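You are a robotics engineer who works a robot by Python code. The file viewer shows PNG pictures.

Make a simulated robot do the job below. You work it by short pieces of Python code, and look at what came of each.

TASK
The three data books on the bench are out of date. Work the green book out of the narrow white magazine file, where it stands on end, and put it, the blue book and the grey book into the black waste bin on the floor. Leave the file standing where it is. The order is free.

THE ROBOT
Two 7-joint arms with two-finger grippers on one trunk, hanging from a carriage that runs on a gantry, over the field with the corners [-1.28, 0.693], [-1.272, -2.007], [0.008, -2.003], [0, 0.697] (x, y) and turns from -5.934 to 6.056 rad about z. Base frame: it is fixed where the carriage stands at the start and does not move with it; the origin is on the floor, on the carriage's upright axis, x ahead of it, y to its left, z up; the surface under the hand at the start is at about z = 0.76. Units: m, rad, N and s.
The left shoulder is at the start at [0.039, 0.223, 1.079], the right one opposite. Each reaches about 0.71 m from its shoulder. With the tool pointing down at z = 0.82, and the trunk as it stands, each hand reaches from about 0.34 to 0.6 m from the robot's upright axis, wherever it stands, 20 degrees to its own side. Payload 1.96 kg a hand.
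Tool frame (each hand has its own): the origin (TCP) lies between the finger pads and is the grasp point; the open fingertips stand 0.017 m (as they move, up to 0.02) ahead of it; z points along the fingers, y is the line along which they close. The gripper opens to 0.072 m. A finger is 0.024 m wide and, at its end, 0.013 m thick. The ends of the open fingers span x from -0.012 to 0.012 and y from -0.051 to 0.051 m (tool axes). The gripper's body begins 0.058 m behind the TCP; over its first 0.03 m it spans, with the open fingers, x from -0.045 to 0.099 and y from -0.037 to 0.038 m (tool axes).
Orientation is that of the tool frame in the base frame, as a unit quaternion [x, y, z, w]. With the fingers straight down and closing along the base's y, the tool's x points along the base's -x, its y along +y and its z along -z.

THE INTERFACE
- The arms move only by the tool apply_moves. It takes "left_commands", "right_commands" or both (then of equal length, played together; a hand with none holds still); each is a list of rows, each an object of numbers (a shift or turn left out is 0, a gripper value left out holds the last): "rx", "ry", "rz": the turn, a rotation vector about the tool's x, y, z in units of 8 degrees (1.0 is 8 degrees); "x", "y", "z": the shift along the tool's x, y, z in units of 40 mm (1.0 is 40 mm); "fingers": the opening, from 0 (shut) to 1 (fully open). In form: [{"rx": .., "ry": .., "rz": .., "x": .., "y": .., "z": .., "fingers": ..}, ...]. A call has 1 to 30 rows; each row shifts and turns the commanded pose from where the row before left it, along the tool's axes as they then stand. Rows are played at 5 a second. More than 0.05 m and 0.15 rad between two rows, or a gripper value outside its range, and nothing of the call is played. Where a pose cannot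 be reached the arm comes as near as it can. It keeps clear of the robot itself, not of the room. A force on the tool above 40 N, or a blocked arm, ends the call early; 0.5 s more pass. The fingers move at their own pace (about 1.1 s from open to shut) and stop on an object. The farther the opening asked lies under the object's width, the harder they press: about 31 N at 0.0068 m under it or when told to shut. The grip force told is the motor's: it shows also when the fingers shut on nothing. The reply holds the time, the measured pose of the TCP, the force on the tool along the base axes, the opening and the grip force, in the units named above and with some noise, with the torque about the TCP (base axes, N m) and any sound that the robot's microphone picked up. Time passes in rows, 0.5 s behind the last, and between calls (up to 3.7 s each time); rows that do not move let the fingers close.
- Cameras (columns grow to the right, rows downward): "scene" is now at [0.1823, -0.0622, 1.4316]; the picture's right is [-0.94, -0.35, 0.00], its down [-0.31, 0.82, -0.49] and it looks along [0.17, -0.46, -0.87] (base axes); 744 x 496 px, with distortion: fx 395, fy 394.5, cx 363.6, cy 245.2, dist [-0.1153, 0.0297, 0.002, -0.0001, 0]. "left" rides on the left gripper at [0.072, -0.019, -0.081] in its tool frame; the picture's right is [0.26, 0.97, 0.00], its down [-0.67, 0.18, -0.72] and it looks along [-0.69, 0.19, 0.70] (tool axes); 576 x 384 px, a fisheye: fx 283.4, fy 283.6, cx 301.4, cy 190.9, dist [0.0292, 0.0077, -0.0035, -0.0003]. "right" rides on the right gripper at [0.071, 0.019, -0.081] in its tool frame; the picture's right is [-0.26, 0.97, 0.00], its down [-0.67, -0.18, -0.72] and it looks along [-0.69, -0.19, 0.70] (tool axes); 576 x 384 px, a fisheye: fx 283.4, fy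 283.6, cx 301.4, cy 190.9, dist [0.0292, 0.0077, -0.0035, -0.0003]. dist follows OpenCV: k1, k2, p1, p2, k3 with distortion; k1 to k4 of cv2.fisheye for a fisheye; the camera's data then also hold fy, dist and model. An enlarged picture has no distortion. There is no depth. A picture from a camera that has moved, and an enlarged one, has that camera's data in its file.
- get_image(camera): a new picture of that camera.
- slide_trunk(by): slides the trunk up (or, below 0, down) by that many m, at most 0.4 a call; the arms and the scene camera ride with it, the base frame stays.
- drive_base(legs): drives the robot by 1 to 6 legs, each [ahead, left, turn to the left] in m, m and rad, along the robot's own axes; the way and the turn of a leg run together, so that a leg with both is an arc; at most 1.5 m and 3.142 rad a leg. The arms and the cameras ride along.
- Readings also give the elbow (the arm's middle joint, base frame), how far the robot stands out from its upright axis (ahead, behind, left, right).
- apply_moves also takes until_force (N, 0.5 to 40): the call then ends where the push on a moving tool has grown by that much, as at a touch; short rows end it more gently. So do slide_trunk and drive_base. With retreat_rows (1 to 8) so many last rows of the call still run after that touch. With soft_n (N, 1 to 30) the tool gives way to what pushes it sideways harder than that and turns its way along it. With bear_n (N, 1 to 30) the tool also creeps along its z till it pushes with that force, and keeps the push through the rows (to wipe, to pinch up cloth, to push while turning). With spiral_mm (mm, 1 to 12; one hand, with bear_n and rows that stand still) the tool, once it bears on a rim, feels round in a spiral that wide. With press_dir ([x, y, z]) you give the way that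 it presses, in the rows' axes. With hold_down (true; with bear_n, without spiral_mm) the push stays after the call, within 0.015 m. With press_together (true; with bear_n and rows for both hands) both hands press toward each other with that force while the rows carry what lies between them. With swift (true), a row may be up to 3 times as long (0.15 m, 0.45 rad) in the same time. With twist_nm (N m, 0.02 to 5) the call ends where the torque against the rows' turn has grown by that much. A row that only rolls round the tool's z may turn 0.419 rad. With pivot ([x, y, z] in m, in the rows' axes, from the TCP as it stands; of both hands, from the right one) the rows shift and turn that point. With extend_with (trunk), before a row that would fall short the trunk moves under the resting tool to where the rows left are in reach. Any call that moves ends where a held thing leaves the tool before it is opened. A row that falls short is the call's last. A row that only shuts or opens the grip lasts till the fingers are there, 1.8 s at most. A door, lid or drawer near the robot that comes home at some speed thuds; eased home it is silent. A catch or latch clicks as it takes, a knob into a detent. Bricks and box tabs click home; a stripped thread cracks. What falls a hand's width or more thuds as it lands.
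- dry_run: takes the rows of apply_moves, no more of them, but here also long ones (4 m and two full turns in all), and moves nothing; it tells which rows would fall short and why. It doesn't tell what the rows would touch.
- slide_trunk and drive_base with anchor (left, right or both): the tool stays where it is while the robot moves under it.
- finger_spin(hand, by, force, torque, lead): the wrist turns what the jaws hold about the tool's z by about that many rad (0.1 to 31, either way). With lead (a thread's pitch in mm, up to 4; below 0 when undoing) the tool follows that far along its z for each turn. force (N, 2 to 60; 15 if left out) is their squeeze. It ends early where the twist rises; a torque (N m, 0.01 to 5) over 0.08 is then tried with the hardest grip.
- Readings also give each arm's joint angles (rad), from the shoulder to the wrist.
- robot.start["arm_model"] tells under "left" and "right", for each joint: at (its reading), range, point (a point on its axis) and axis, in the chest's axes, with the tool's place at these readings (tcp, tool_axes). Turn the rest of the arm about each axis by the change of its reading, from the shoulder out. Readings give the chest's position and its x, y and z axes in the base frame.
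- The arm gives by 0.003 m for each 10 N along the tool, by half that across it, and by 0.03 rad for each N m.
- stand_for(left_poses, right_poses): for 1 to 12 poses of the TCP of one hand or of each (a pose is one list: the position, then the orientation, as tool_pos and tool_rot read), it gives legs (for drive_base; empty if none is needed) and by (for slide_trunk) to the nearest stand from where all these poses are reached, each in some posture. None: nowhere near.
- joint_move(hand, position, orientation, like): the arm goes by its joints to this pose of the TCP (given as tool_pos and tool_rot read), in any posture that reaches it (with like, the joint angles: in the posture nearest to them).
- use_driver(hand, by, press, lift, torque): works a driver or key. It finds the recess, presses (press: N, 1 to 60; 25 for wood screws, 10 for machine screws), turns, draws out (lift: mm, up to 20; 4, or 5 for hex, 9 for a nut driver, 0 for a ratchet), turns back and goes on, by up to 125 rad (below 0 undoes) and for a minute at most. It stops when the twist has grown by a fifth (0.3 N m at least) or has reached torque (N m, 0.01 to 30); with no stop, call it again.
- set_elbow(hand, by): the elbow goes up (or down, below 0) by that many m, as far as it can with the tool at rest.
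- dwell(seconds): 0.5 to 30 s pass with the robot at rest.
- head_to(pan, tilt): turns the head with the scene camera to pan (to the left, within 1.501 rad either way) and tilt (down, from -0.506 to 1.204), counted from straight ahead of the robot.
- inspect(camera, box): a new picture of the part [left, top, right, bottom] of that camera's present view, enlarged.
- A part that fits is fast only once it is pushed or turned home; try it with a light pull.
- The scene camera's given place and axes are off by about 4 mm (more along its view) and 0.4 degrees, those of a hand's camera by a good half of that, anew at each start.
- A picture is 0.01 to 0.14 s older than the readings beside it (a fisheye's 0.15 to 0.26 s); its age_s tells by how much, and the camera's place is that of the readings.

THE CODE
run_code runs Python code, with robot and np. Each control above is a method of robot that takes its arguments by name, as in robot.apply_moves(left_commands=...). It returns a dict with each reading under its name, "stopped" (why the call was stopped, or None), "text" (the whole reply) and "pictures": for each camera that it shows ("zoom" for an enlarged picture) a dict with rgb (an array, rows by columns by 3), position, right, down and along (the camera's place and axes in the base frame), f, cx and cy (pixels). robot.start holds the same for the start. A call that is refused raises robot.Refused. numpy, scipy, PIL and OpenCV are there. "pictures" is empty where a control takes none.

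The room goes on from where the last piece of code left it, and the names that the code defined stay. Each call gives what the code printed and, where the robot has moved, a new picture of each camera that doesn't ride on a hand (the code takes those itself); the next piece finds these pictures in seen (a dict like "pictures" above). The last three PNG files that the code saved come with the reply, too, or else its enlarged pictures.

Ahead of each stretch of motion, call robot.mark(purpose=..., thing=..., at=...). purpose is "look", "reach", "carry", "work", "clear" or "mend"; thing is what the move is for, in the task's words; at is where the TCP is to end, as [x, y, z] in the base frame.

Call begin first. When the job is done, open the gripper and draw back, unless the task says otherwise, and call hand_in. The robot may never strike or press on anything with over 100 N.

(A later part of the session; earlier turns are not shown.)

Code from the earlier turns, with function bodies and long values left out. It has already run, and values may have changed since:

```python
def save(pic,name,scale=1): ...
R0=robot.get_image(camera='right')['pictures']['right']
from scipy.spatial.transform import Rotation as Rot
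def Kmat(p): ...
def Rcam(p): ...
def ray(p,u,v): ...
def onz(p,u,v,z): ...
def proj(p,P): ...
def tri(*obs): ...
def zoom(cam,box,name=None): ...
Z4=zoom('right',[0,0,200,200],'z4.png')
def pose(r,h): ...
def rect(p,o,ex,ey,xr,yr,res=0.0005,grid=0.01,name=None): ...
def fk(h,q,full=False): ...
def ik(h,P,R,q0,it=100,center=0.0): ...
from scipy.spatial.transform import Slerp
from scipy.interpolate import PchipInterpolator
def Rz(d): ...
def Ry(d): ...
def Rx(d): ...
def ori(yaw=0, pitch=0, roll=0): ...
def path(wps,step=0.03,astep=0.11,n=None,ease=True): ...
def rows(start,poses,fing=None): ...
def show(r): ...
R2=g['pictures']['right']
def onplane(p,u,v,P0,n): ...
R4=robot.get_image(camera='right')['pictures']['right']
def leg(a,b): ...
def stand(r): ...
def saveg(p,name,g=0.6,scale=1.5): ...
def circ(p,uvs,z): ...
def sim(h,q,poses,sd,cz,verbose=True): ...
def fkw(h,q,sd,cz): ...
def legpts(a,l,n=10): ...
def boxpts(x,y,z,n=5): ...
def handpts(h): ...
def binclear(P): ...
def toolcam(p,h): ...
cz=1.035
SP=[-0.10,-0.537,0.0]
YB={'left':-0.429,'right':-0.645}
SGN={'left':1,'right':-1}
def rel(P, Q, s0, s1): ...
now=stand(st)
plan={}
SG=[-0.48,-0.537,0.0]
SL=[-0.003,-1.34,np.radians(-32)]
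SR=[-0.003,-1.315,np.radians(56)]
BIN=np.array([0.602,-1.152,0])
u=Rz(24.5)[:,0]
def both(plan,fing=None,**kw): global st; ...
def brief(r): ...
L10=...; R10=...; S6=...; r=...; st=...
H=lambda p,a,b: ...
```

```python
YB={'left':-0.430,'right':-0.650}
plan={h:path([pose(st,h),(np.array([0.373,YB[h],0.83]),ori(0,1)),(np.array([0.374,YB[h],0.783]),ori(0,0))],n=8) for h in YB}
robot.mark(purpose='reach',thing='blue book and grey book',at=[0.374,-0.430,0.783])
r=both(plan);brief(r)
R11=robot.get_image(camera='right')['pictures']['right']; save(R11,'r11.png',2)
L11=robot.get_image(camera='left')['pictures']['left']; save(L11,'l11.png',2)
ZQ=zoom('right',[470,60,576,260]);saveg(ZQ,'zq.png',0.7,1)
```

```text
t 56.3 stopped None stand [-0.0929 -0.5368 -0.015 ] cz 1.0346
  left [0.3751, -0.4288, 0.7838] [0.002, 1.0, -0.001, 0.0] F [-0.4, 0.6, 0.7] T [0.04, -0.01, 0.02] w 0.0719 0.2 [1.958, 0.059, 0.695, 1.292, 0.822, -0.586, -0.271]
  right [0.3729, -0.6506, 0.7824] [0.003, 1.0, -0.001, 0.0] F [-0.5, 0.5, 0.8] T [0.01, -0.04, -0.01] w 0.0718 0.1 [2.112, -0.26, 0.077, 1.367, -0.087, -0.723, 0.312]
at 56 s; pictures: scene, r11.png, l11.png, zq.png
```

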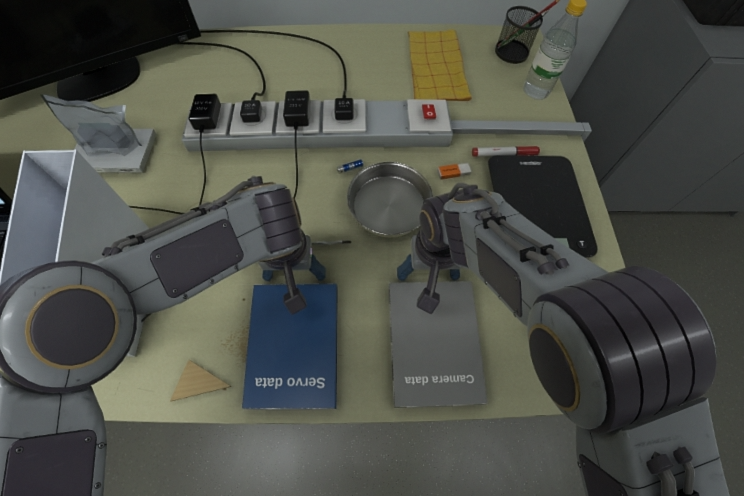

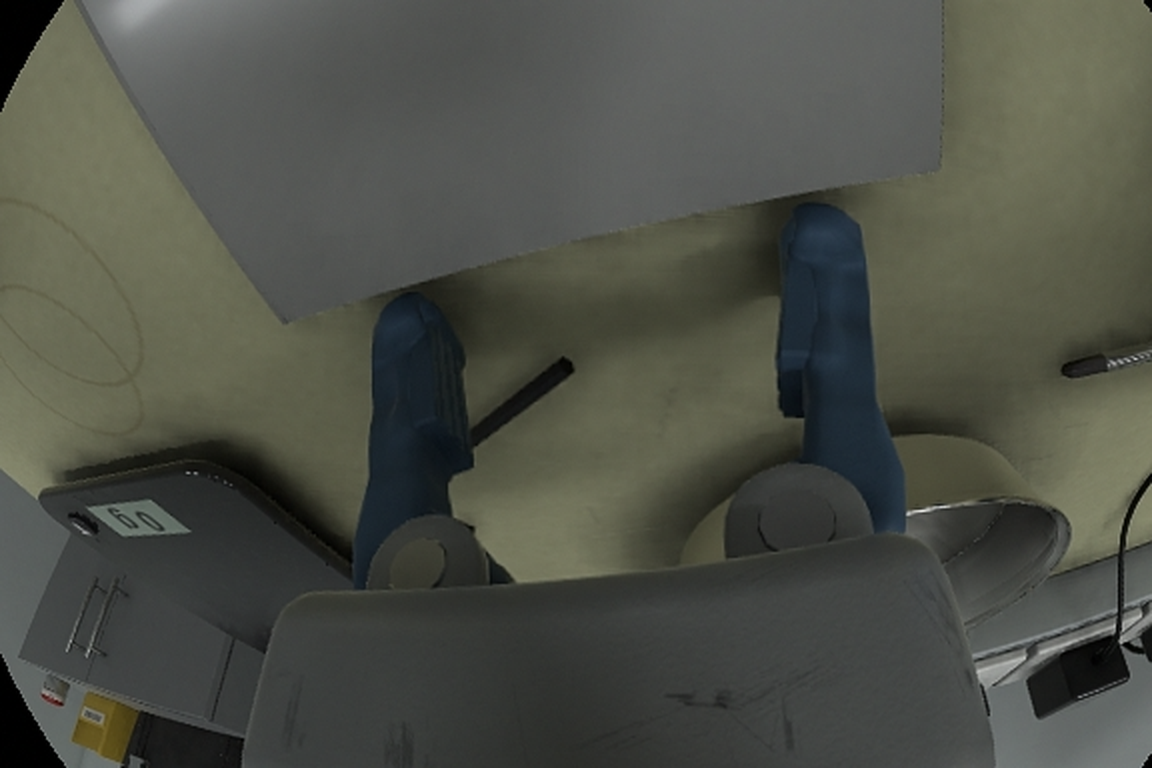

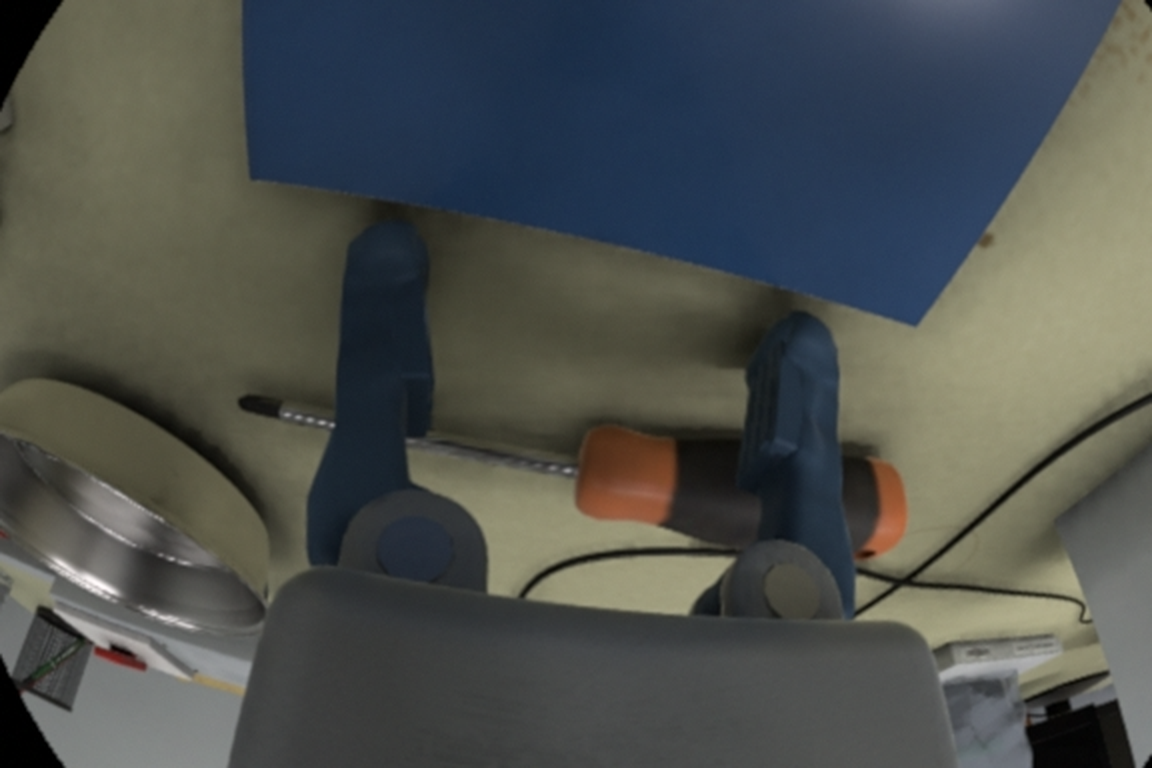

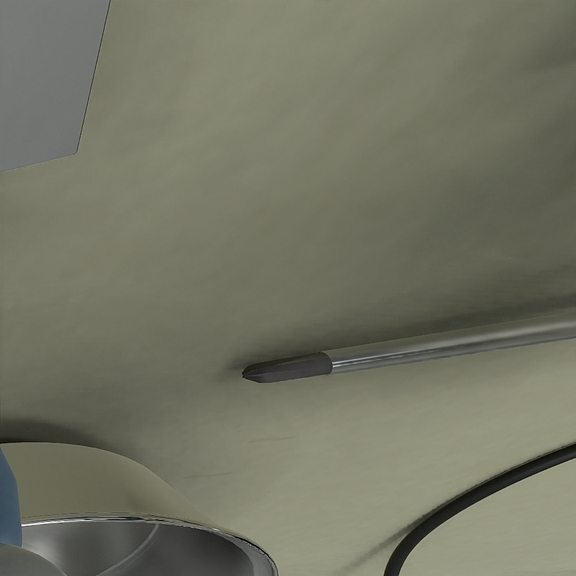

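```python
print(tri(H(R11,284,324),H(R10,444,94)),tri(H(R11,940,171),H(R10,750,10)))
print(tri(H(L11,917,326),H(L10,772,94)),tri(H(L11,250,179),H(L10,461,17)),tri(H(L11,986,240),H(L10,818,58)))
plan={h:path([pose(st,h),(np.array([0.362,YB[h],0.782]),ori()),(np.array([0.285,YB[h],0.782]),ori())],n=9) for h in YB}
robot.mark(purpose='work',thing='blue book and grey book',at=[0.285,-0.430,0.782])
r=both(plan);brief(r)
S7=robot.get_image(camera='scene')['pictures']['scene'];save(S7,'s7.png',2)
R12=robot.get_image(camera='right')['pictures']['right']; save(R12,'r12.png',1)
L12=robot.get_image(camera='left')['pictures']['left']; save(L12,'l12.png',1)
```

```text
(array([ 0.3507, -0.7146,  0.7777]), [0.0, 0.0]) (array([ 0.3518, -0.5816,  0.7756]), [0.0006, 0.0006])
(array([ 0.3545, -0.3628,  0.7777]), [0.0005, 0.0005]) (array([ 0.3514, -0.4962,  0.7854]), [0.0005, 0.0005]) (array([ 0.3357, -0.3433,  0.7598]), [0.0002, 0.0002])
t 59.2 stopped None stand [-0.0914 -0.5368 -0.015 ] cz 1.0349
  left [0.285, -0.4311, 0.7823] [0.002, 1.0, -0.001, 0.0] F [1.5, 0.9, 0.6] T [0.0, 0.0, 0.0] w 0.0719 0.0 [2.051, 0.234, 0.829, 1.815, 0.867, -0.314, -0.04]
  right [0.2834, -0.6497, 0.7826] [-0.002, 1.0, 0.0, -0.002] F [1.3, -0.7, 0.5] T [0.01, -0.04, 0.04] w 0.0718 0.1 [2.325, -0.215, 0.251, 1.85, 0.044, -0.457, 0.29]
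at 59 s; pictures: scene, s7.png, r12.png, l12.png
```

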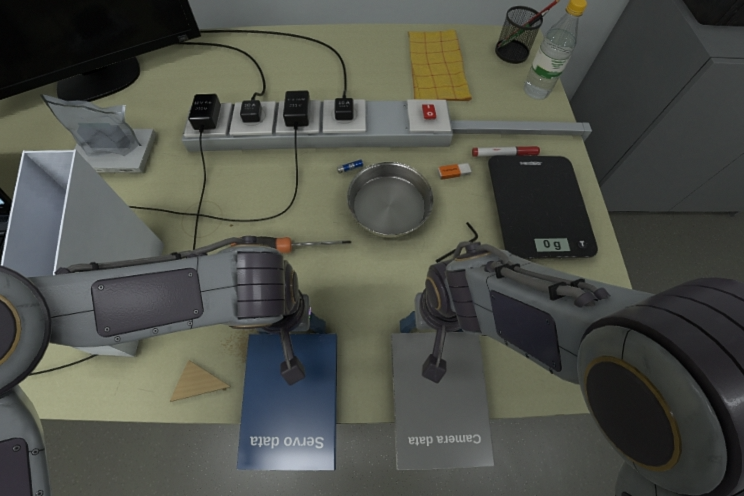

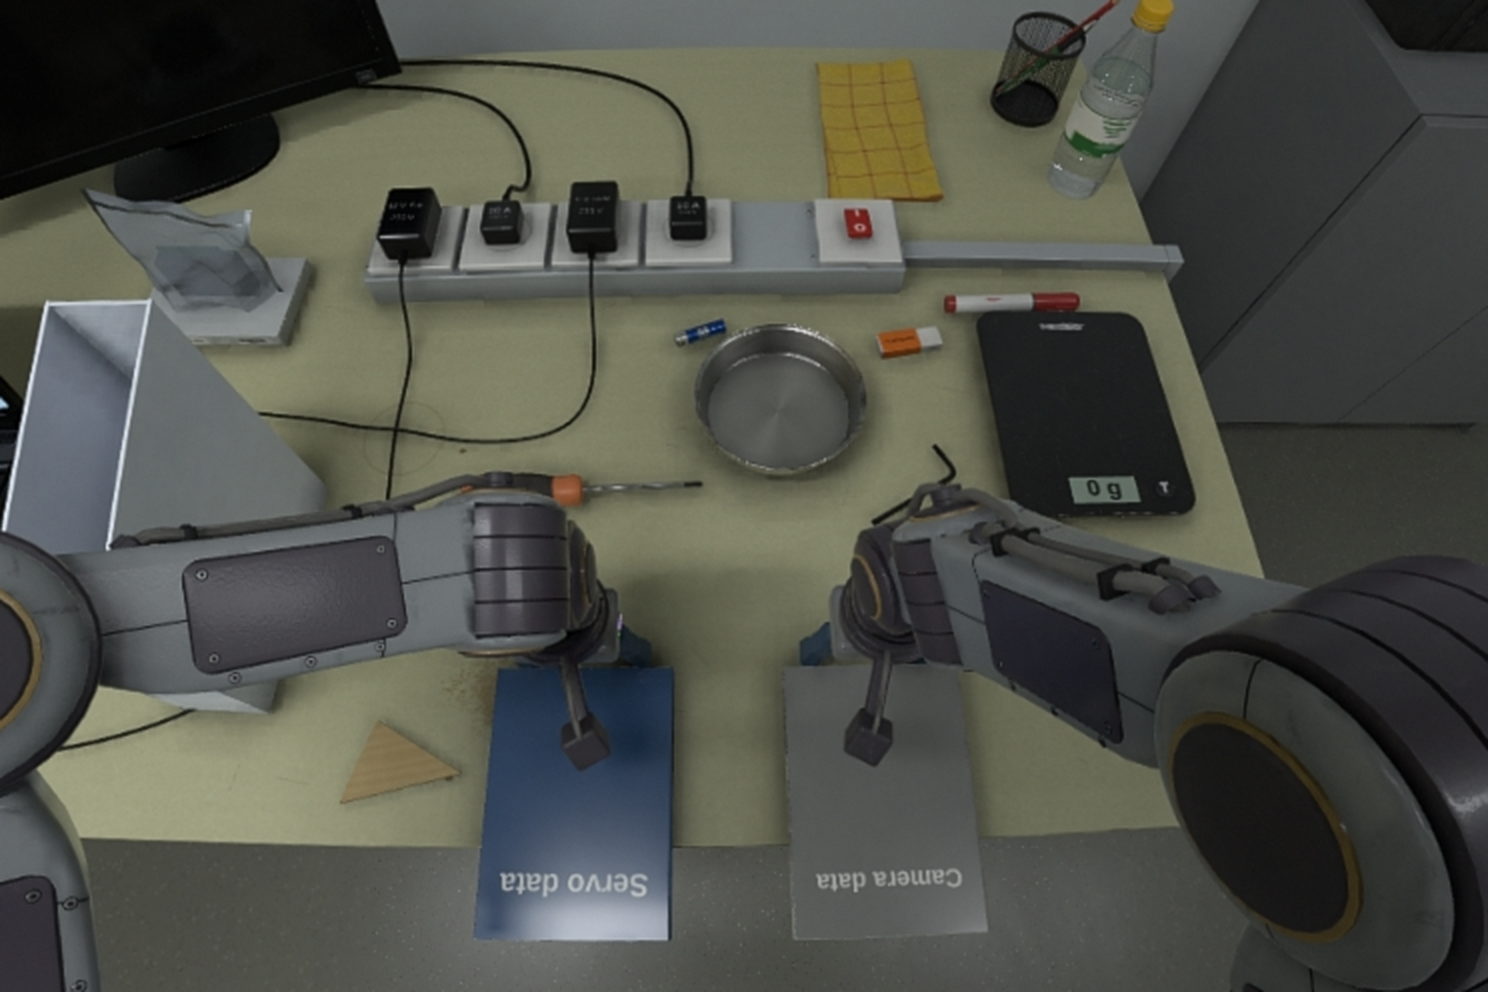

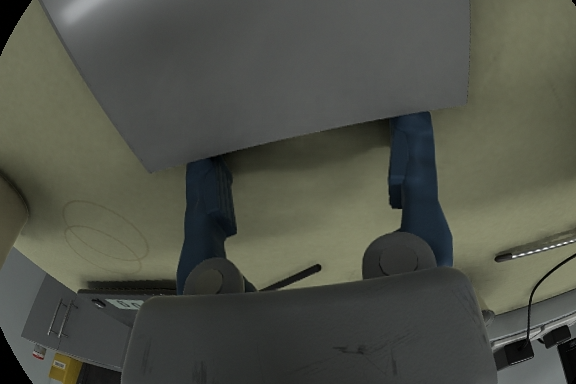

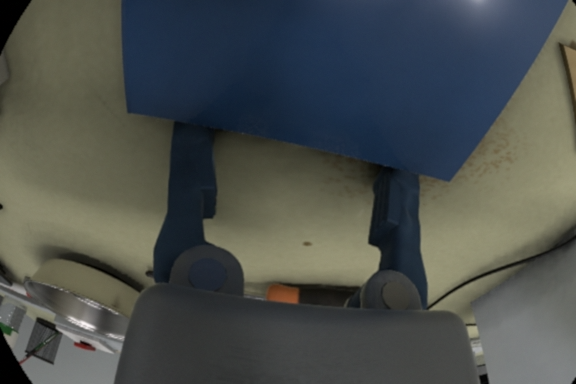

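```python
print('blue',[onz(*H(S7,*uv),0.778)[:2] for uv in [(498,668),(673,669),(670,940),(474,938)]])
print('grey',[onz(*H(S7,*uv),0.778)[:2] for uv in [(784,666),(958,668),(987,931),(795,938)]])
plan={h:path([pose(st,h),(np.array([0.291,YB[h],0.795]),ori()),(np.array([0.294,YB[h],0.83]),ori(0,5))],n=4) for h in YB}
robot.mark(purpose='reach',thing='blue book and grey book',at=[0.113,-0.430,0.769])
r=both(plan);brief(r)
if not r['stopped']:
    st=robot.drive_base(legs=[leg(stand(st),[-0.49,-0.54,0.0])]);brief(st)
QH={h:ori(0,90,90*SGN[h]) for h in YB}
plan={h:path([pose(st,h),(np.array([0.0,YB[h],0.79]),Slerp([0,1],Rot.from_matrix([pose(st,h)[1],QH[h]]))(0.55).as_matrix()),(np.array([0.045,YB[h],0.769]),QH[h])],n=18) for h in YB}
for h in YB: sim(h,st[h+'_joint angles'],plan[h],stand(st),cz,False)
print(robot.dry_run(**{h+'_commands':rows(pose(st,h),plan[h]+[(np.array([0.113,YB[h],0.769]),QH[h])]) for h in plan})['text'])
```

```text
blue [array([ 0.2727, -0.3638]), array([ 0.2708, -0.5004]), array([ 0.0811, -0.4999]), array([ 0.0818, -0.3638])]
grey [array([ 0.2718, -0.5861]), array([ 0.2669, -0.7218]), array([ 0.0804, -0.7198]), array([ 0.0809, -0.5858])]
t 60.4 stopped None stand [-0.0918 -0.5369 -0.015 ] cz 1.0348
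  left [0.2948, -0.4294, 0.8289] [-0.003, 0.999, 0.001, 0.043] F [-0.2, 0.8, -0.7] T [-0.02, 0.0, 0.0] w 0.0719 0.2 [2.185, 0.262, 0.867, 1.878, 0.908, -0.332, -0.005]
  right [0.2951, -0.6511, 0.8298] [-0.002, 0.999, 0.0, 0.044] F [0.1, -0.4, 0.3] T [0.0, 0.0, -0.02] w 0.0718 0.1 [2.484, -0.199, 0.278, 1.908, 0.051, -0.471, 0.295]
t 63.3 stopped None stand [-0.4938 -0.5409  0.0004] cz 1.0335
  left [-0.1111, -0.4271, 0.8295] [-0.011, 0.999, 0.001, 0.043] F [0.2, -0.2, -0.4] T [-0.02, 0.02, -0.01] w 0.0719 0.1 [2.187, 0.262, 0.866, 1.878, 0.908, -0.333, -0.007]
  right [-0.1056, -0.6475, 0.829] [-0.009, 0.999, -0.001, 0.042] F [0.6, -0.5, 0.2] T [-0.02, 0.01, -0.01] w 0.0718 0.2 [2.484, -0.199, 0.278, 1.906, 0.051, -0.473, 0.295]
  worst 0.0 margin 0.14 [ 1.56 -0.2   0.37  1.34  0.91  1.33 -1.05] elbow [-0.2009 -0.3808  1.0073]
  worst 0.0 margin 0.11 [ 1.56 -0.21  0.37  1.34  0.92  1.33 -1.05] elbow [-0.201  -0.6999  1.0069]
left hand would fall short: row 7, 8 (row 7: the arm would meet the other arm; short by 0.01 m and 0.105 rad; another posture of the arm reaches the last pose; with extend_with the robot looks for a place from which the rows are in reach)
right hand would fall short: row 7, 8 (row 7: the arm would meet the other arm; short by 0.005 m and 0.052 rad; another posture of the arm reaches the last pose; with extend_with the robot looks for a place from which the rows are in reach)
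at 63 s; pictures: scene
```

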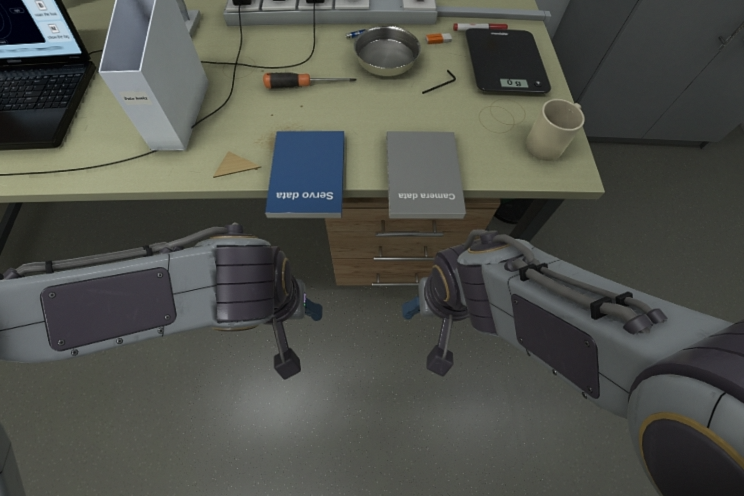

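```python
S8=seen['scene']
print('blue',[onz(S8,*uv,0.778)[:2] for uv in [(265,212),(342,212)]],'grey',[onz(S8,*uv,0.778)[:2] for uv in [(389,214),(465,214)]],onz(S8,365,190,0.76))
YB={'left':-0.431,'right':-0.651}
def epath(wps,n,ease=True): # waypoints: x,y,z,yaw,pitch,roll
    W=np.array(wps,float);D=np.diff(W,axis=0)
    d=np.maximum(np.linalg.norm(D[:,:3],axis=1)/0.035,np.radians(np.linalg.norm(D[:,3:],axis=1))/0.125)+1e-6;s=np.r_[0,np.cumsum(d)]
    w_=np.ones(n);w_[0]=w_[-1]=0.4;w_[1]=w_[-2]=0.8
    X=PchipInterpolator(s,W)(np.clip(np.cumsum(w_)/w_.sum()*s[-1],0,s[-1]))
    return [(x[:3],ori(*x[3:])) for x in X]
plan={h:epath([[*pose(st,h)[0],1,5,0],[0.0,YB[h],0.785,0.5,50,48*SGN[h]],[0.045,YB[h],0.769,0,90,90*SGN[h]]],18) for h in YB}
r=both(plan,fing=list(np.linspace(1,0.7,18)));brief(r)
R13=robot.get_image(camera='right')['pictures']['right']; saveg(R13,'r13.png',0.8,2)
L13=robot.get_image(camera='left')['pictures']['left']; saveg(L13,'l13.png',0.8,2)
```

```text
blue [array([ 0.0864, -0.3635]), array([ 0.0857, -0.5016])] grey [array([ 0.0816, -0.585 ]), array([ 0.082 , -0.7211])] [ 0.1445 -0.5426  0.76  ]
t 68.2 stopped None stand [-0.494  -0.5409  0.0004] cz 1.0335
  left [0.0455, -0.431, 0.7684] [0.5, 0.501, 0.502, 0.498] F [-0.3, 0.6, 0.3] T [0.0, -0.02, 0.01] w 0.0515 0.0 [1.553, -0.236, 0.346, 1.316, 0.956, 1.302, -0.991]
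  right [0.0461, -0.6504, 0.7698] [0.501, -0.499, 0.5, -0.5] F [0.6, 1.1, -0.4] T [0.0, 0.01, 0.0] w 0.051 0.0 [1.56, -0.236, 0.337, 1.326, 0.958, 1.304, -0.977]
at 68 s; pictures: scene, r13.png, l13.png
```

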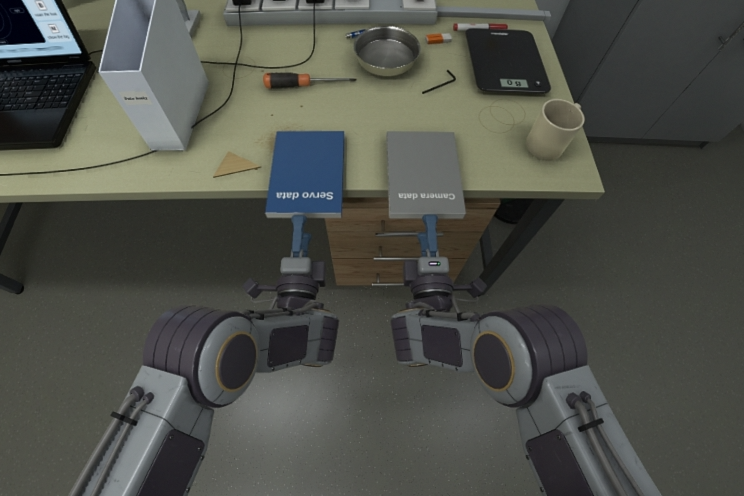

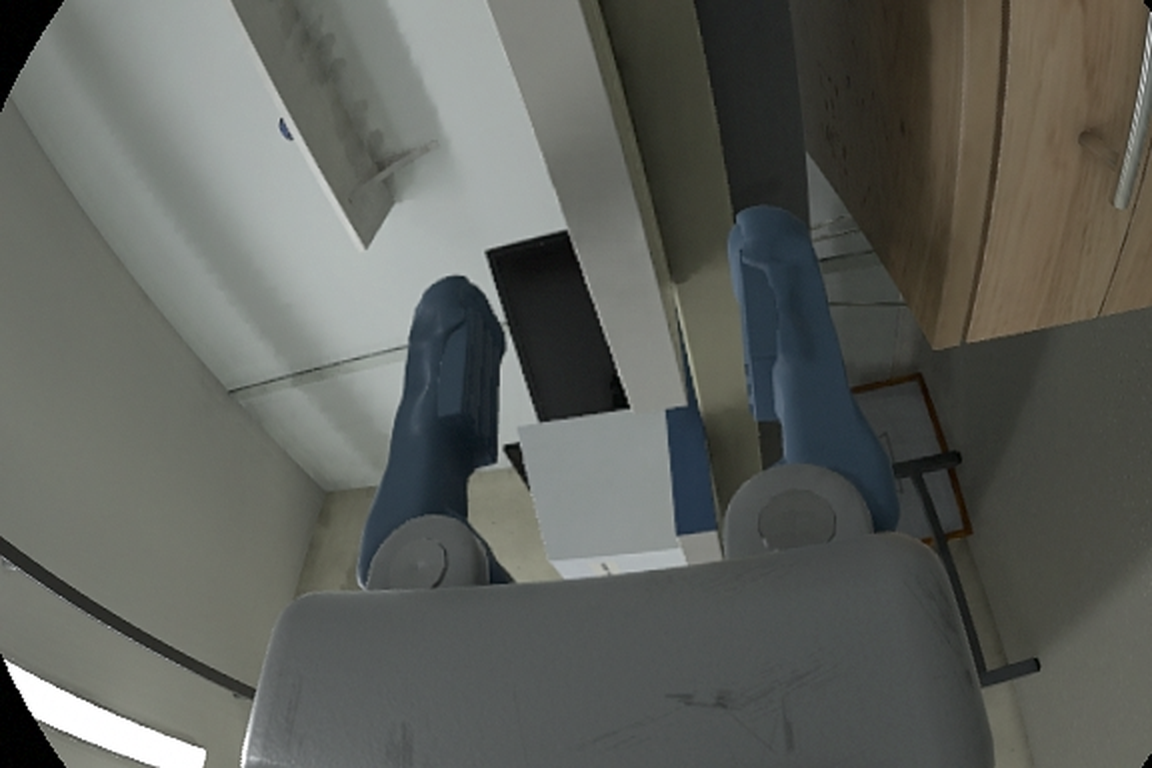

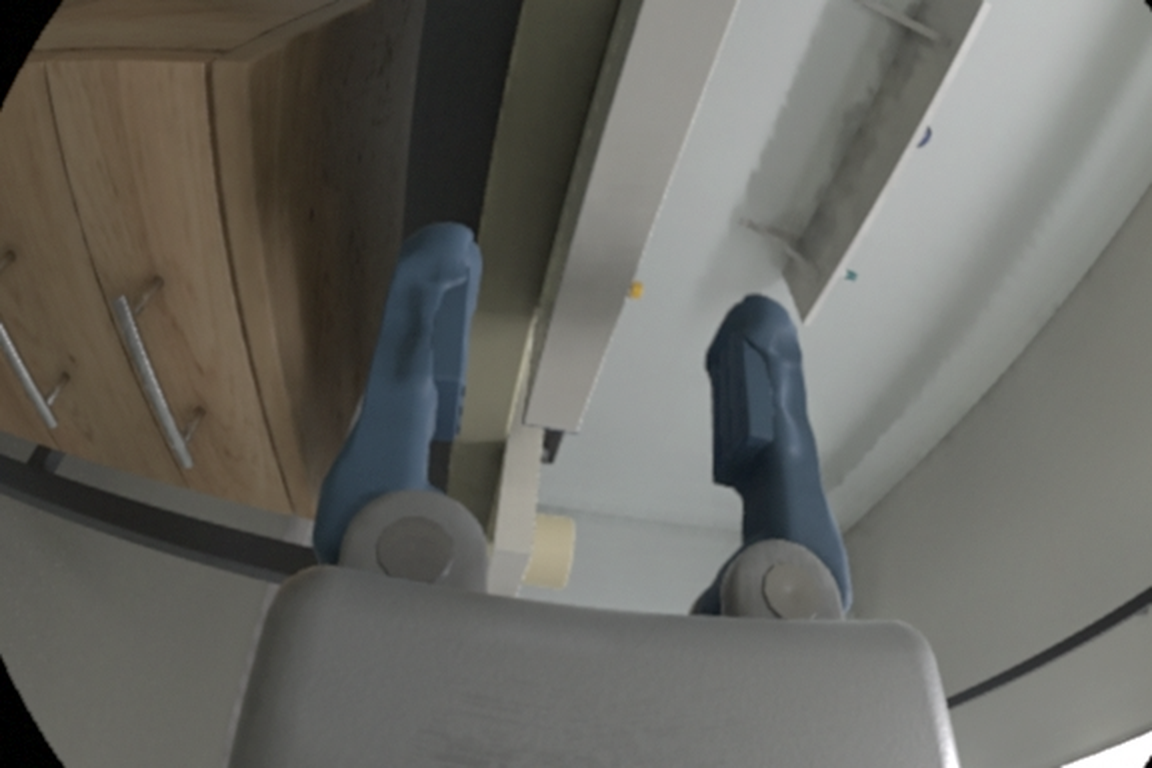

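```python
X=np.array([1,0,0]);Y=np.array([0,1,0])
for uv in [(488,2),(567,230),(630,409),(581,2),(648,230),(686,405)]: print('R',onplane(*H(R13,*uv),[0.082,0,0],X))
print(onplane(*H(R13,686,405),[0,-0.583,0],Y),onplane(*H(R13,676,283),[0,-0.583,0],Y))
for uv in [(738,2),(650,235),(579,431),(643,2),(570,235),(524,424)]: print('L',onplane(*H(L13,*uv),[0.084,0,0],X))
print(onplane(*H(L13,524,424),[0,-0.497,0],Y),onplane(*H(L13,535,310),[0,-0.497,0],Y))
for h,p in (('right',R13),('left',L13)):
    P,Q=pose(st,h);print(h,Q.T@(p['position']-P),[onplane(*H(p,*uv),P+Q[:,0]*0.012,Q[:,0]) for uv in ([(418,563),(797,522)] if h=='right' else [(416,550),(790,593)])])
```

```text
R [ 0.082  -0.714   0.7752]
R [ 0.082  -0.6588  0.776 ]
R [ 0.082  -0.593   0.7763]
R [ 0.082  -0.7084  0.7581]
R [ 0.082  -0.6538  0.7575]
R [ 0.082  -0.5902  0.759 ]
[ 0.0883 -0.583   0.7595] [ 0.1554 -0.583   0.7565]
L [ 0.084  -0.3656  0.7775]
L [ 0.084  -0.4235  0.7773]
L [ 0.084  -0.4997  0.7778]
L [ 0.084  -0.3716  0.7596]
L [ 0.084  -0.4286  0.7586]
L [ 0.084  -0.501   0.7595]
[ 0.0806 -0.497   0.7592] [ 0.1384 -0.497   0.7577]
right [ 0.0722  0.0202 -0.0817] [array([-0.0024, -0.6625,  0.7924]), array([-0.0034, -0.6626,  0.7426])]
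left [ 0.0729 -0.0205 -0.0806] [array([-0.0062, -0.4192,  0.7422]), array([-0.0063, -0.4193,  0.7905])]
at 68 s; pictures: none, as the robot has not moved
```

```python
ZG_={'left':pose(st,'left')[0][2]+0.0025,'right':pose(st,'right')[0][2]+0.0003}
plan={h:path([pose(st,h),(np.array([0.111,YB[h],ZG_[h]]),QH[h])],n=5) for h in YB}
robot.mark(purpose='reach',thing='blue book and grey book',at=[0.111,-0.431,0.77])
r=both(plan,fing=[0.7,0.7,0.62,0.55,0.5]);brief(r)
if not r['stopped'] and max(np.linalg.norm(r[h+'_ft_force']) for h in YB)<4:
    st=robot.apply_moves(left_commands=[{'fingers':0.0}],right_commands=[{'fingers':0.0}]);brief(st)
    R14=robot.get_image(camera='right')['pictures']['right'];L14=robot.get_image(camera='left')['pictures']['left']
    if all(0.013<st[h+'_gripper_width']<0.024 for h in YB):
        robot.mark(purpose='carry',thing='blue book and grey book',at=[0.56,-1.17,0.23])
        plan={h:path([pose(st,h),(np.array([0.108,YB[h],0.805]),QH[h])],n=4) for h in YB}
        r=both(plan);brief(r)
R15=robot.get_image(camera='right')['pictures']['right']; saveg(R15,'r15.png',0.8,2)
L15=robot.get_image(camera='left')['pictures']['left']; saveg(L15,'l15.png',0.8,2)
```

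```text
t 69.7 stopped None stand [-0.4941 -0.5409  0.0004] cz 1.0332
  left [0.1103, -0.4301, 0.7712] [0.501, 0.496, 0.502, 0.501] F [-0.3, -0.2, -0.5] T [0.0, 0.01, -0.02] w 0.0355 0.2 [1.504, -0.279, 0.14, 1.007, 0.553, 1.052, -1.246]
  right [0.1101, -0.6504, 0.7709] [-0.499, 0.503, -0.5, 0.499] F [-0.2, -0.6, -0.8] T [0.0, 0.01, 0.0] w 0.0363 0.0 [1.51, -0.279, 0.138, 1.021, 0.571, 1.049, -1.222]
t 70.7 stopped None stand [-0.4941 -0.5409  0.0004] cz 1.0332
  left [0.1103, -0.4302, 0.7709] [0.498, 0.5, 0.499, 0.503] F [1.0, 0.1, 0.2] T [-0.01, 0.02, 0.01] w 0.0182 30.6 [1.504, -0.278, 0.141, 1.007, 0.55, 1.052, -1.241]
  right [0.1102, -0.6505, 0.7706] [-0.499, 0.503, -0.5, 0.499] F [0.4, 0.0, 0.4] T [0.01, 0.03, 0.03] w 0.0179 30.5 [1.51, -0.279, 0.136, 1.019, 0.569, 1.047, -1.222]
   left_mean force [0.19, 0.22, -0.03]
   right_mean force [0.29, -0.23, -0.09]
t 72.7 stopped None stand [-0.4941 -0.5392  0.0004] cz 1.0341
  left [0.1089, -0.4332, 0.8053] [0.504, 0.5, 0.499, 0.497] F [0.7, 0.1, -2.1] T [-0.04, 0.18, 0.01] w 0.0182 30.5 [1.662, -0.239, 0.232, 1.183, 0.553, 1.075, -1.29]
  right [0.1072, -0.6517, 0.8052] [0.501, -0.5, 0.498, -0.501] F [0.4, 0.7, -3.1] T [-0.02, 0.19, 0.01] w 0.0179 30.8 [1.663, -0.234, 0.216, 1.203, 0.555, 1.096, -1.267]
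at 73 s; pictures: scene, r15.png, l15.png
```

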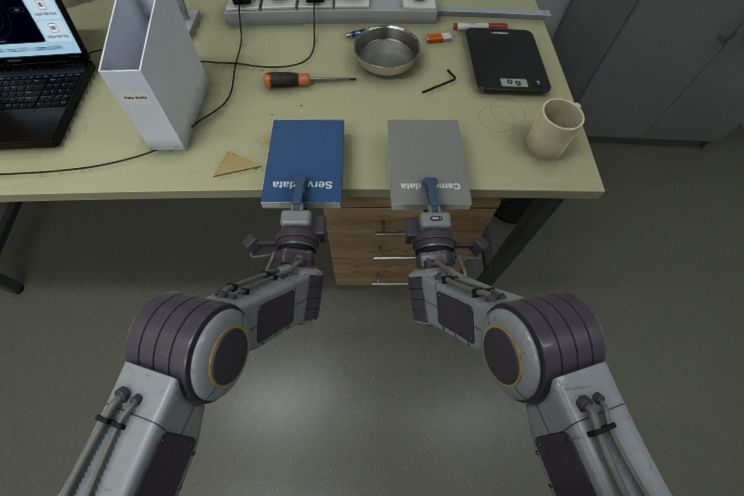

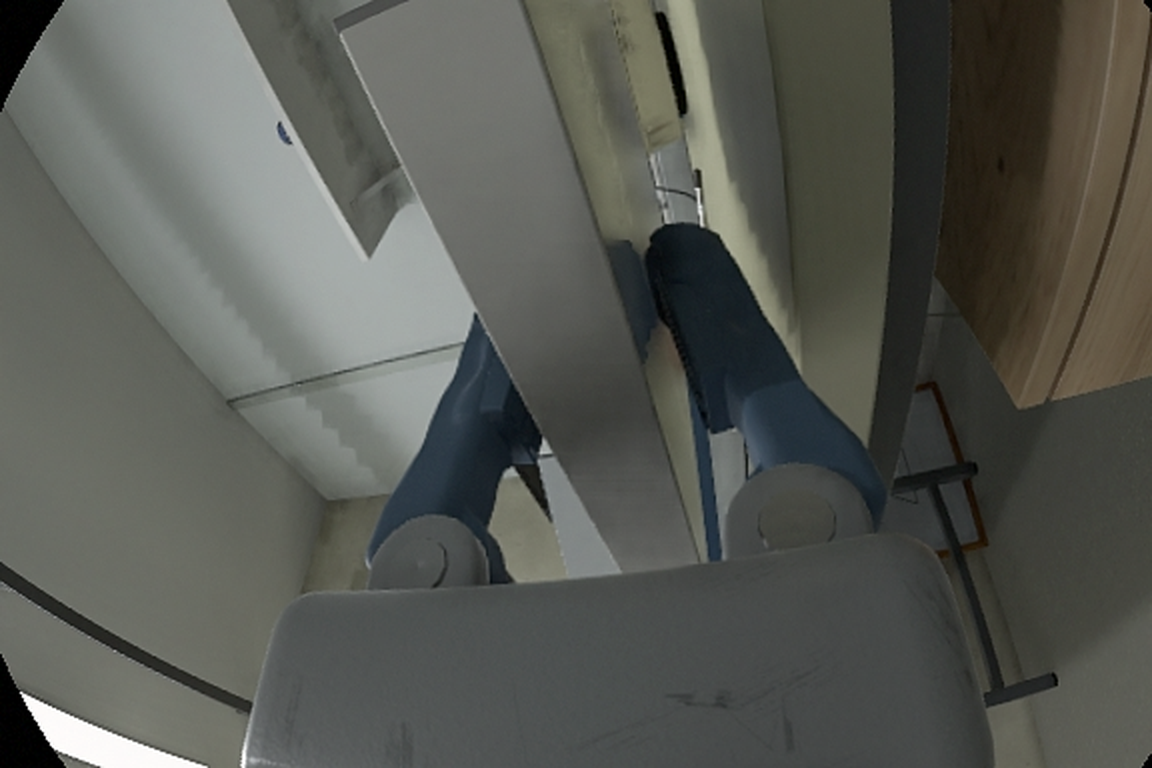

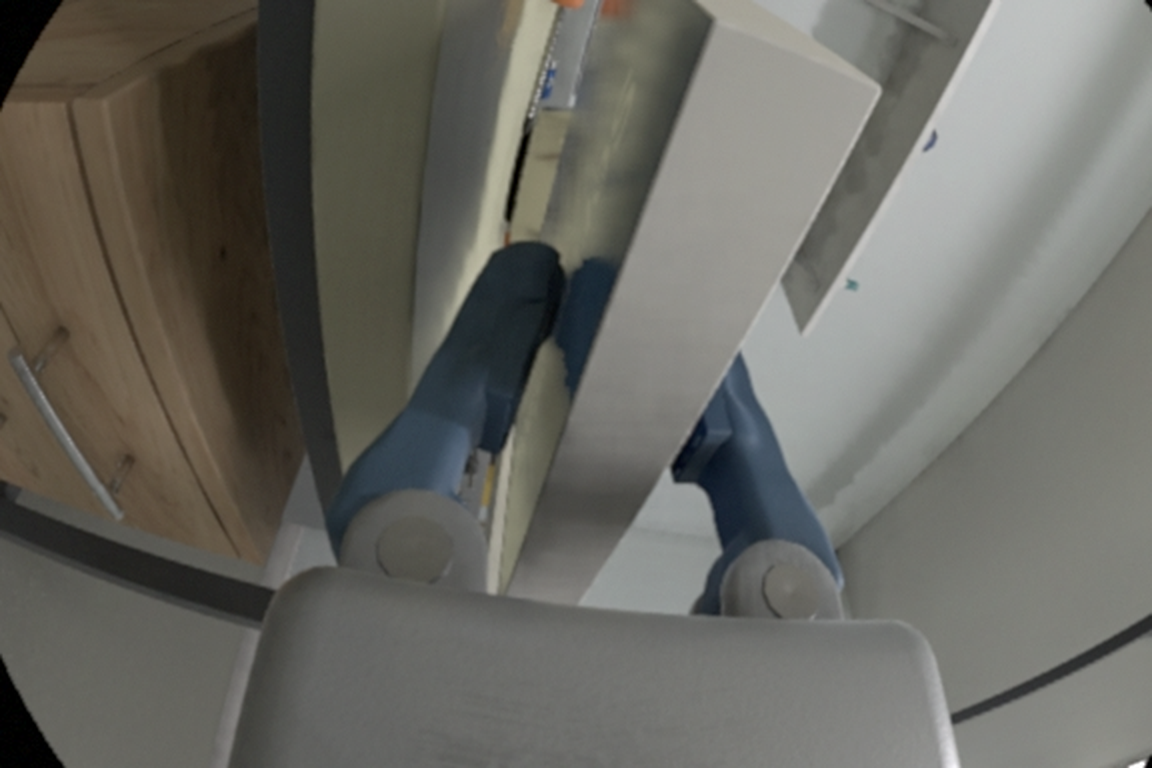

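```python
bookT=boxpts((-.068,.068),(-.009,.009),(-.028,.162))
OBST=[((0.143,-0.99,0),(1.0,0.7,0.76)),((0.2,-0.97,0.76),(0.30,-0.85,0.86)),((0.24,-0.187,0.76),(0.45,-0.10,1.02)),((0.64,-1.012,0),(0.68,-0.98,0.78))]
def obst(P):
    return min(float(np.linalg.norm(np.maximum(0,np.maximum(np.array(lo)-P,P-np.array(hi))),axis=1).min()) for lo,hi in OBST)
SL=[-0.003,-1.36,np.radians(-25)];SR=[-0.003,-1.30,np.radians(59)]
TB={'left':(BIN-0.066*u+[0,0,0.23],[24.5,5,90]),'right':(BIN-0.030*u+[0,0,0.225],[24.5,2,-90])}
now=stand(st);plan={};qq={}
for h in YB:
    T,e=TB[h];print(h,'bin clear',binclear(bookT@ori(*e).T+T),binclear(handpts(h)@ori(*e).T+T))
    S_=SL if h=='left' else SR
    P,_=rel(T+[0,0,0.355 if h=='left' else 0.62],np.eye(3),S_,now);yaw=e[0]+np.degrees(now[2]-S_[2]);s=SGN[h]
    wp=[[*pose(st,h)[0],0,90,90*s],[0.03,YB[h]+0.02*s,0.865,3*s,68,90*s],[-0.05,YB[h]+0.10*s,0.87,0.3*yaw,42,90*s],[*P,yaw,e[1],e[2]]]
    plan[h]=epath(wp,21);print(P,yaw)
    qq[h]=sim(h,st[h+'_joint angles'],plan[h],now,cz,False)
    print([round(obst(np.r_[bookT,handpts(h)]@Q.T+P),3) for P,Q in plan[h]])
print(robot.dry_run(**{h+'_commands':rows(pose(st,h),plan[h]) for h in plan})['text'])
mid=[-0.47,-1.30,np.radians(-25)]
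for s_ in np.r_[legpts(now,leg(now,mid),8),legpts(mid,leg(mid,SL),5)]:
    P,Q,pts=fkw('left',qq['left'],s_,cz);print(s_,P,round(obst(np.r_[bookT,handpts('left')]@Q.T+P),3),pts[3])
```

```text
left bin clear 0.020539820026986236 0.014118388159752976
[-0.0767 -0.145   0.585 ] 49.522918310582924
  worst 0.0 margin 0.2 [ 1.44  0.58  0.49  1.02  0.46 -0.3  -1.53] elbow [-0.2344 -0.1844  0.9808]
[0.029, 0.043, 0.045, 0.04, 0.028, 0.017, 0.031, 0.049, 0.065, 0.076, 0.087, 0.098, 0.109, 0.118, 0.127, 0.135, 0.141, 0.147, 0.15, 0.152, 0.153]
right bin clear 0.03601180608988405 0.011562719601493947
[-0.0802 -0.9644  0.845 ] -34.47708168941709
  worst 0.0 margin 0.21 [ 2.36  0.75  0.28  1.45  0.93 -0.59 -1.99] elbow [-0.296  -0.9328  1.1556]
[0.027, 0.042, 0.045, 0.044, 0.039, 0.028, 0.018, 0.026, 0.039, 0.056, 0.071, 0.084, 0.097, 0.11, 0.122, 0.134, 0.145, 0.155, 0.164, 0.17, 0.173]
every row is in reach
[-0.4941 -0.5392  0.0004] [-0.0767 -0.145   0.585 ] 0.153 [-0.2344 -0.1844  0.9808]
[-0.4729 -0.6327 -0.0542] [-0.0346 -0.2619  0.585 ] 0.112 [-0.1943 -0.2926  0.9808]
[-0.4569 -0.7273 -0.1088] [ 0.001  -0.3809  0.585 ] 0.079 [-0.1601 -0.4029  0.9808]
[-0.446  -0.8225 -0.1634] [ 0.0301 -0.5017  0.585 ] 0.051 [-0.132  -0.5148  0.9808]
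[-0.4404 -0.9183 -0.218 ] [ 0.0525 -0.6239  0.585 ] 0.031 [-0.11   -0.6281  0.9808]
[-0.4399 -1.0142 -0.2726] [ 0.0683 -0.7471  0.585 ] 0.018 [-0.0942 -0.7425  0.9808]
[-0.4447 -1.1099 -0.3271] [ 0.0773 -0.871   0.585 ] 0.011 [-0.0847 -0.8575  0.9808]
[-0.4548 -1.2053 -0.3817] [ 0.0795 -0.9952  0.585 ] 0.021 [-0.0815 -0.9729  0.9808]
[-0.47   -1.3    -0.4363] [ 0.0749 -1.1194  0.585 ] 0.095 [-0.0846 -1.0883  0.9808]
[-0.47   -1.3    -0.4363] [ 0.0749 -1.1194  0.585 ] 0.095 [-0.0846 -1.0883  0.9808]
[-0.3766 -1.312  -0.4363] [ 0.1683 -1.1314  0.585 ] 0.056 [ 0.0088 -1.1003  0.9808]
[-0.2832 -1.324  -0.4363] [ 0.2617 -1.1434  0.585 ] 0.063 [ 0.1022 -1.1123  0.9808]
[-0.1898 -1.336  -0.4363] [ 0.3551 -1.1554  0.585 ] 0.075 [ 0.1956 -1.1243  0.9808]
[-0.0964 -1.348  -0.4363] [ 0.4485 -1.1674  0.585 ] 0.087 [ 0.289  -1.1363  0.9808]
[-0.003  -1.36   -0.4363] [ 0.5419 -1.1794  0.585 ] 0.099 [ 0.3824 -1.1483  0.9808]
at 73 s; pictures: scene
```

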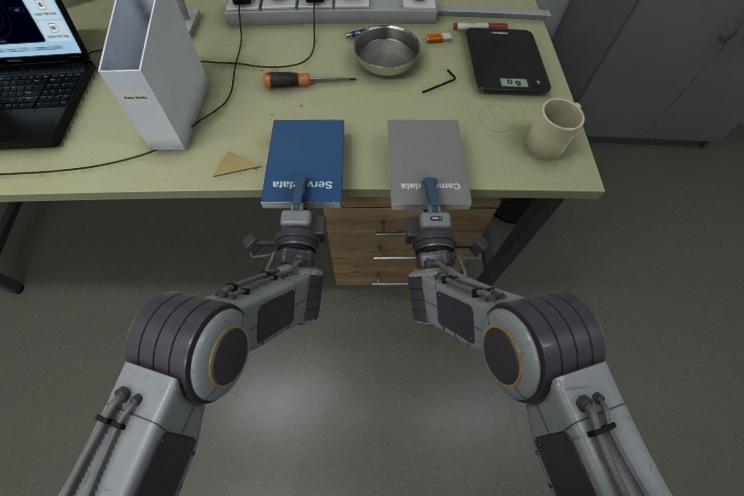

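```python
for h in YB:
    T,e=TB[h];S_=SL if h=='left' else SR
    P,_=rel(T+[0,0,0.355 if h=='left' else 0.62],np.eye(3),S_,now);yaw=e[0]+np.degrees(now[2]-S_[2]);s=SGN[h]
    wp=[[*pose(st,h)[0],0,90,90*s],[0.025,YB[h]+0.025*s,0.885,3*s,68,90*s],[-0.055,YB[h]+0.10*s,0.89,0.3*yaw,42,90*s],[*P,yaw,e[1],e[2]]]
    plan[h]=epath(wp,23);qq[h]=sim(h,st[h+'_joint angles'],plan[h],now,cz,False)
    print([round(obst(np.r_[bookT,handpts(h)]@Q.T+P),3) for P,Q in plan[h]])
robot.mark(purpose='carry',thing='blue book and grey book',at=[float(v) for v in TB['left'][0]])
r=both(plan);brief(r)
R16=robot.get_image(camera='right')['pictures']['right']; saveg(R16,'r16.png',0.8,1)
L16=robot.get_image(camera='left')['pictures']['left']; saveg(L16,'l16.png',0.8,1)
now=stand(st);mid=[-0.56,-1.36,np.radians(-25)]
for s_ in np.r_[legpts(now,leg(now,mid),8),legpts(mid,leg(mid,SL),5)]:
    P,Q,pts=fkw('left',st['left_joint angles'],s_,cz);print(s_,P,round(obst(np.r_[bookT,handpts('left')]@Q.T+P),3),pts[3])
```

```text
worst 0.0 margin 0.2 [ 1.44  0.58  0.49  1.02  0.45 -0.3  -1.52] elbow [-0.2343 -0.1846  0.981 ]
[0.029, 0.051, 0.06, 0.062, 0.055, 0.043, 0.038, 0.051, 0.063, 0.073, 0.081, 0.091, 0.101, 0.11, 0.118, 0.126, 0.133, 0.139, 0.144, 0.148, 0.151, 0.153, 0.153]
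  worst 0.0 margin 0.2 [ 2.36  0.75  0.29  1.45  0.93 -0.59 -1.99] elbow [-0.2961 -0.9331  1.1552]
[0.027, 0.048, 0.056, 0.061, 0.062, 0.056, 0.047, 0.039, 0.042, 0.053, 0.064, 0.075, 0.085, 0.096, 0.107, 0.118, 0.129, 0.139, 0.148, 0.157, 0.165, 0.17, 0.173]
t 78.0 stopped None stand [-0.4945 -0.5407  0.0004] cz 1.0352
  left [-0.0759, -0.1439, 0.5839] [0.346, 0.937, 0.042, 0.018] F [-0.1, 0.8, -2.7] T [-0.01, -0.03, -0.02] w 0.0182 30.6 [1.464, 0.527, 0.333, 1.03, 0.318, -0.335, -1.398]
  right [-0.0797, -0.9657, 0.8437] [-0.465, 0.885, -0.018, 0.01] F [-0.2, 0.0, -3.4] T [0.04, -0.01, -0.05] w 0.0179 30.6 [2.409, 0.625, 0.056, 1.506, 0.648, -0.658, -1.829]
[-0.4945 -0.5407  0.0004] [-0.0754 -0.1447  0.5834] 0.151 [-0.2289 -0.1947  0.9844]
[-0.483  -0.6436 -0.0542] [-0.0429 -0.2711  0.5834] 0.12 [-0.1989 -0.3126  0.9844]
[-0.4771 -0.747  -0.1088] [-0.0174 -0.3991  0.5834] 0.096 [-0.1754 -0.432   0.9844]
[-0.4769 -0.8505 -0.1634] [ 0.0012 -0.5282  0.5834] 0.079 [-0.1585 -0.5525  0.9844]
[-0.4823 -0.9539 -0.218 ] [ 0.0126 -0.6582  0.5834] 0.07 [-0.1481 -0.6737  0.9844]
[-0.4934 -1.0569 -0.2726] [ 0.0169 -0.7886  0.5834] 0.068 [-0.1444 -0.7953  0.9844]
[-0.5101 -1.1591 -0.3271] [ 0.0141 -0.919   0.5834] 0.073 [-0.1473 -0.9169  0.9844]
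[-0.5323 -1.2602 -0.3817] [ 0.0042 -1.0491  0.5834] 0.109 [-0.1568 -1.0382  0.9844]
[-0.56   -1.36   -0.4363] [-0.0127 -1.1785  0.5834] 0.2 [-0.173  -1.1588  0.9844]
[-0.56   -1.36   -0.4363] [-0.0127 -1.1785  0.5834] 0.2 [-0.173  -1.1588  0.9844]
[-0.4486 -1.36   -0.4363] [ 0.0987 -1.1785  0.5834] 0.128 [-0.0616 -1.1588  0.9844]
[-0.3372 -1.36   -0.4363] [ 0.2101 -1.1785  0.5834] 0.098 [ 0.0498 -1.1588  0.9844]
[-0.2258 -1.36   -0.4363] [ 0.3215 -1.1785  0.5834] 0.098 [ 0.1612 -1.1588  0.9844]
[-0.1144 -1.36   -0.4363] [ 0.4329 -1.1785  0.5834] 0.098 [ 0.2726 -1.1588  0.9844]
[-0.003  -1.36   -0.4363] [ 0.5443 -1.1785  0.5834] 0.098 [ 0.384  -1.1588  0.9844]
at 78 s; pictures: scene, r16.png, l16.png
```

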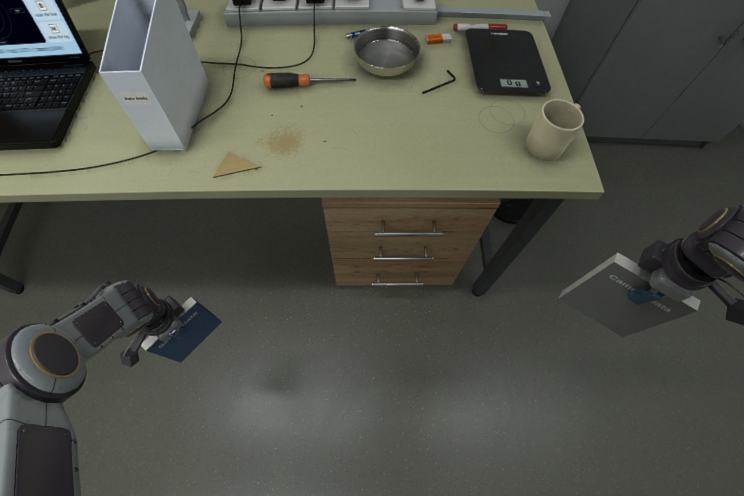

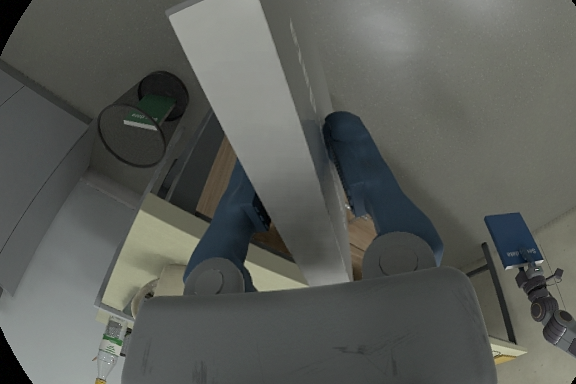

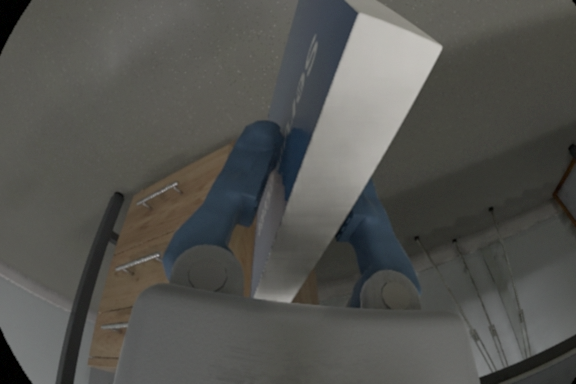

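```python
st=robot.drive_base(legs=[leg(now,mid),leg(mid,SL)]);brief(st);print(st['left_elbow'])
S9=robot.get_image(camera='scene')['pictures']['scene'];saveg(S9,'s9.png',0.7,2)
R17=robot.get_image(camera='right')['pictures']['right']; saveg(R17,'r17.png',0.7,2)
L17=robot.get_image(camera='left')['pictures']['left']; saveg(L17,'l17.png',0.7,2)
```

```text
t 85.1 stopped None stand [-0.0082 -1.3653 -0.4359] cz 1.037
  left [0.5407, -1.1844, 0.5836] [0.54, 0.841, 0.037, 0.025] F [0.1, 0.2, -2.9] T [-0.06, 0.02, -0.02] w 0.0182 30.9 [1.461, 0.525, 0.333, 1.019, 0.318, -0.344, -1.398]
  right [0.1881, -1.9275, 0.8443] [-0.262, 0.965, -0.021, 0.006] F [1.1, -0.1, -2.4] T [0.02, 0.0, -0.02] w 0.0179 31.0 [2.407, 0.623, 0.056, 1.504, 0.648, -0.661, -1.829]
[0.3768, -1.1644, 0.9832]
at 85 s; pictures: scene, s9.png, r17.png, l17.png
```

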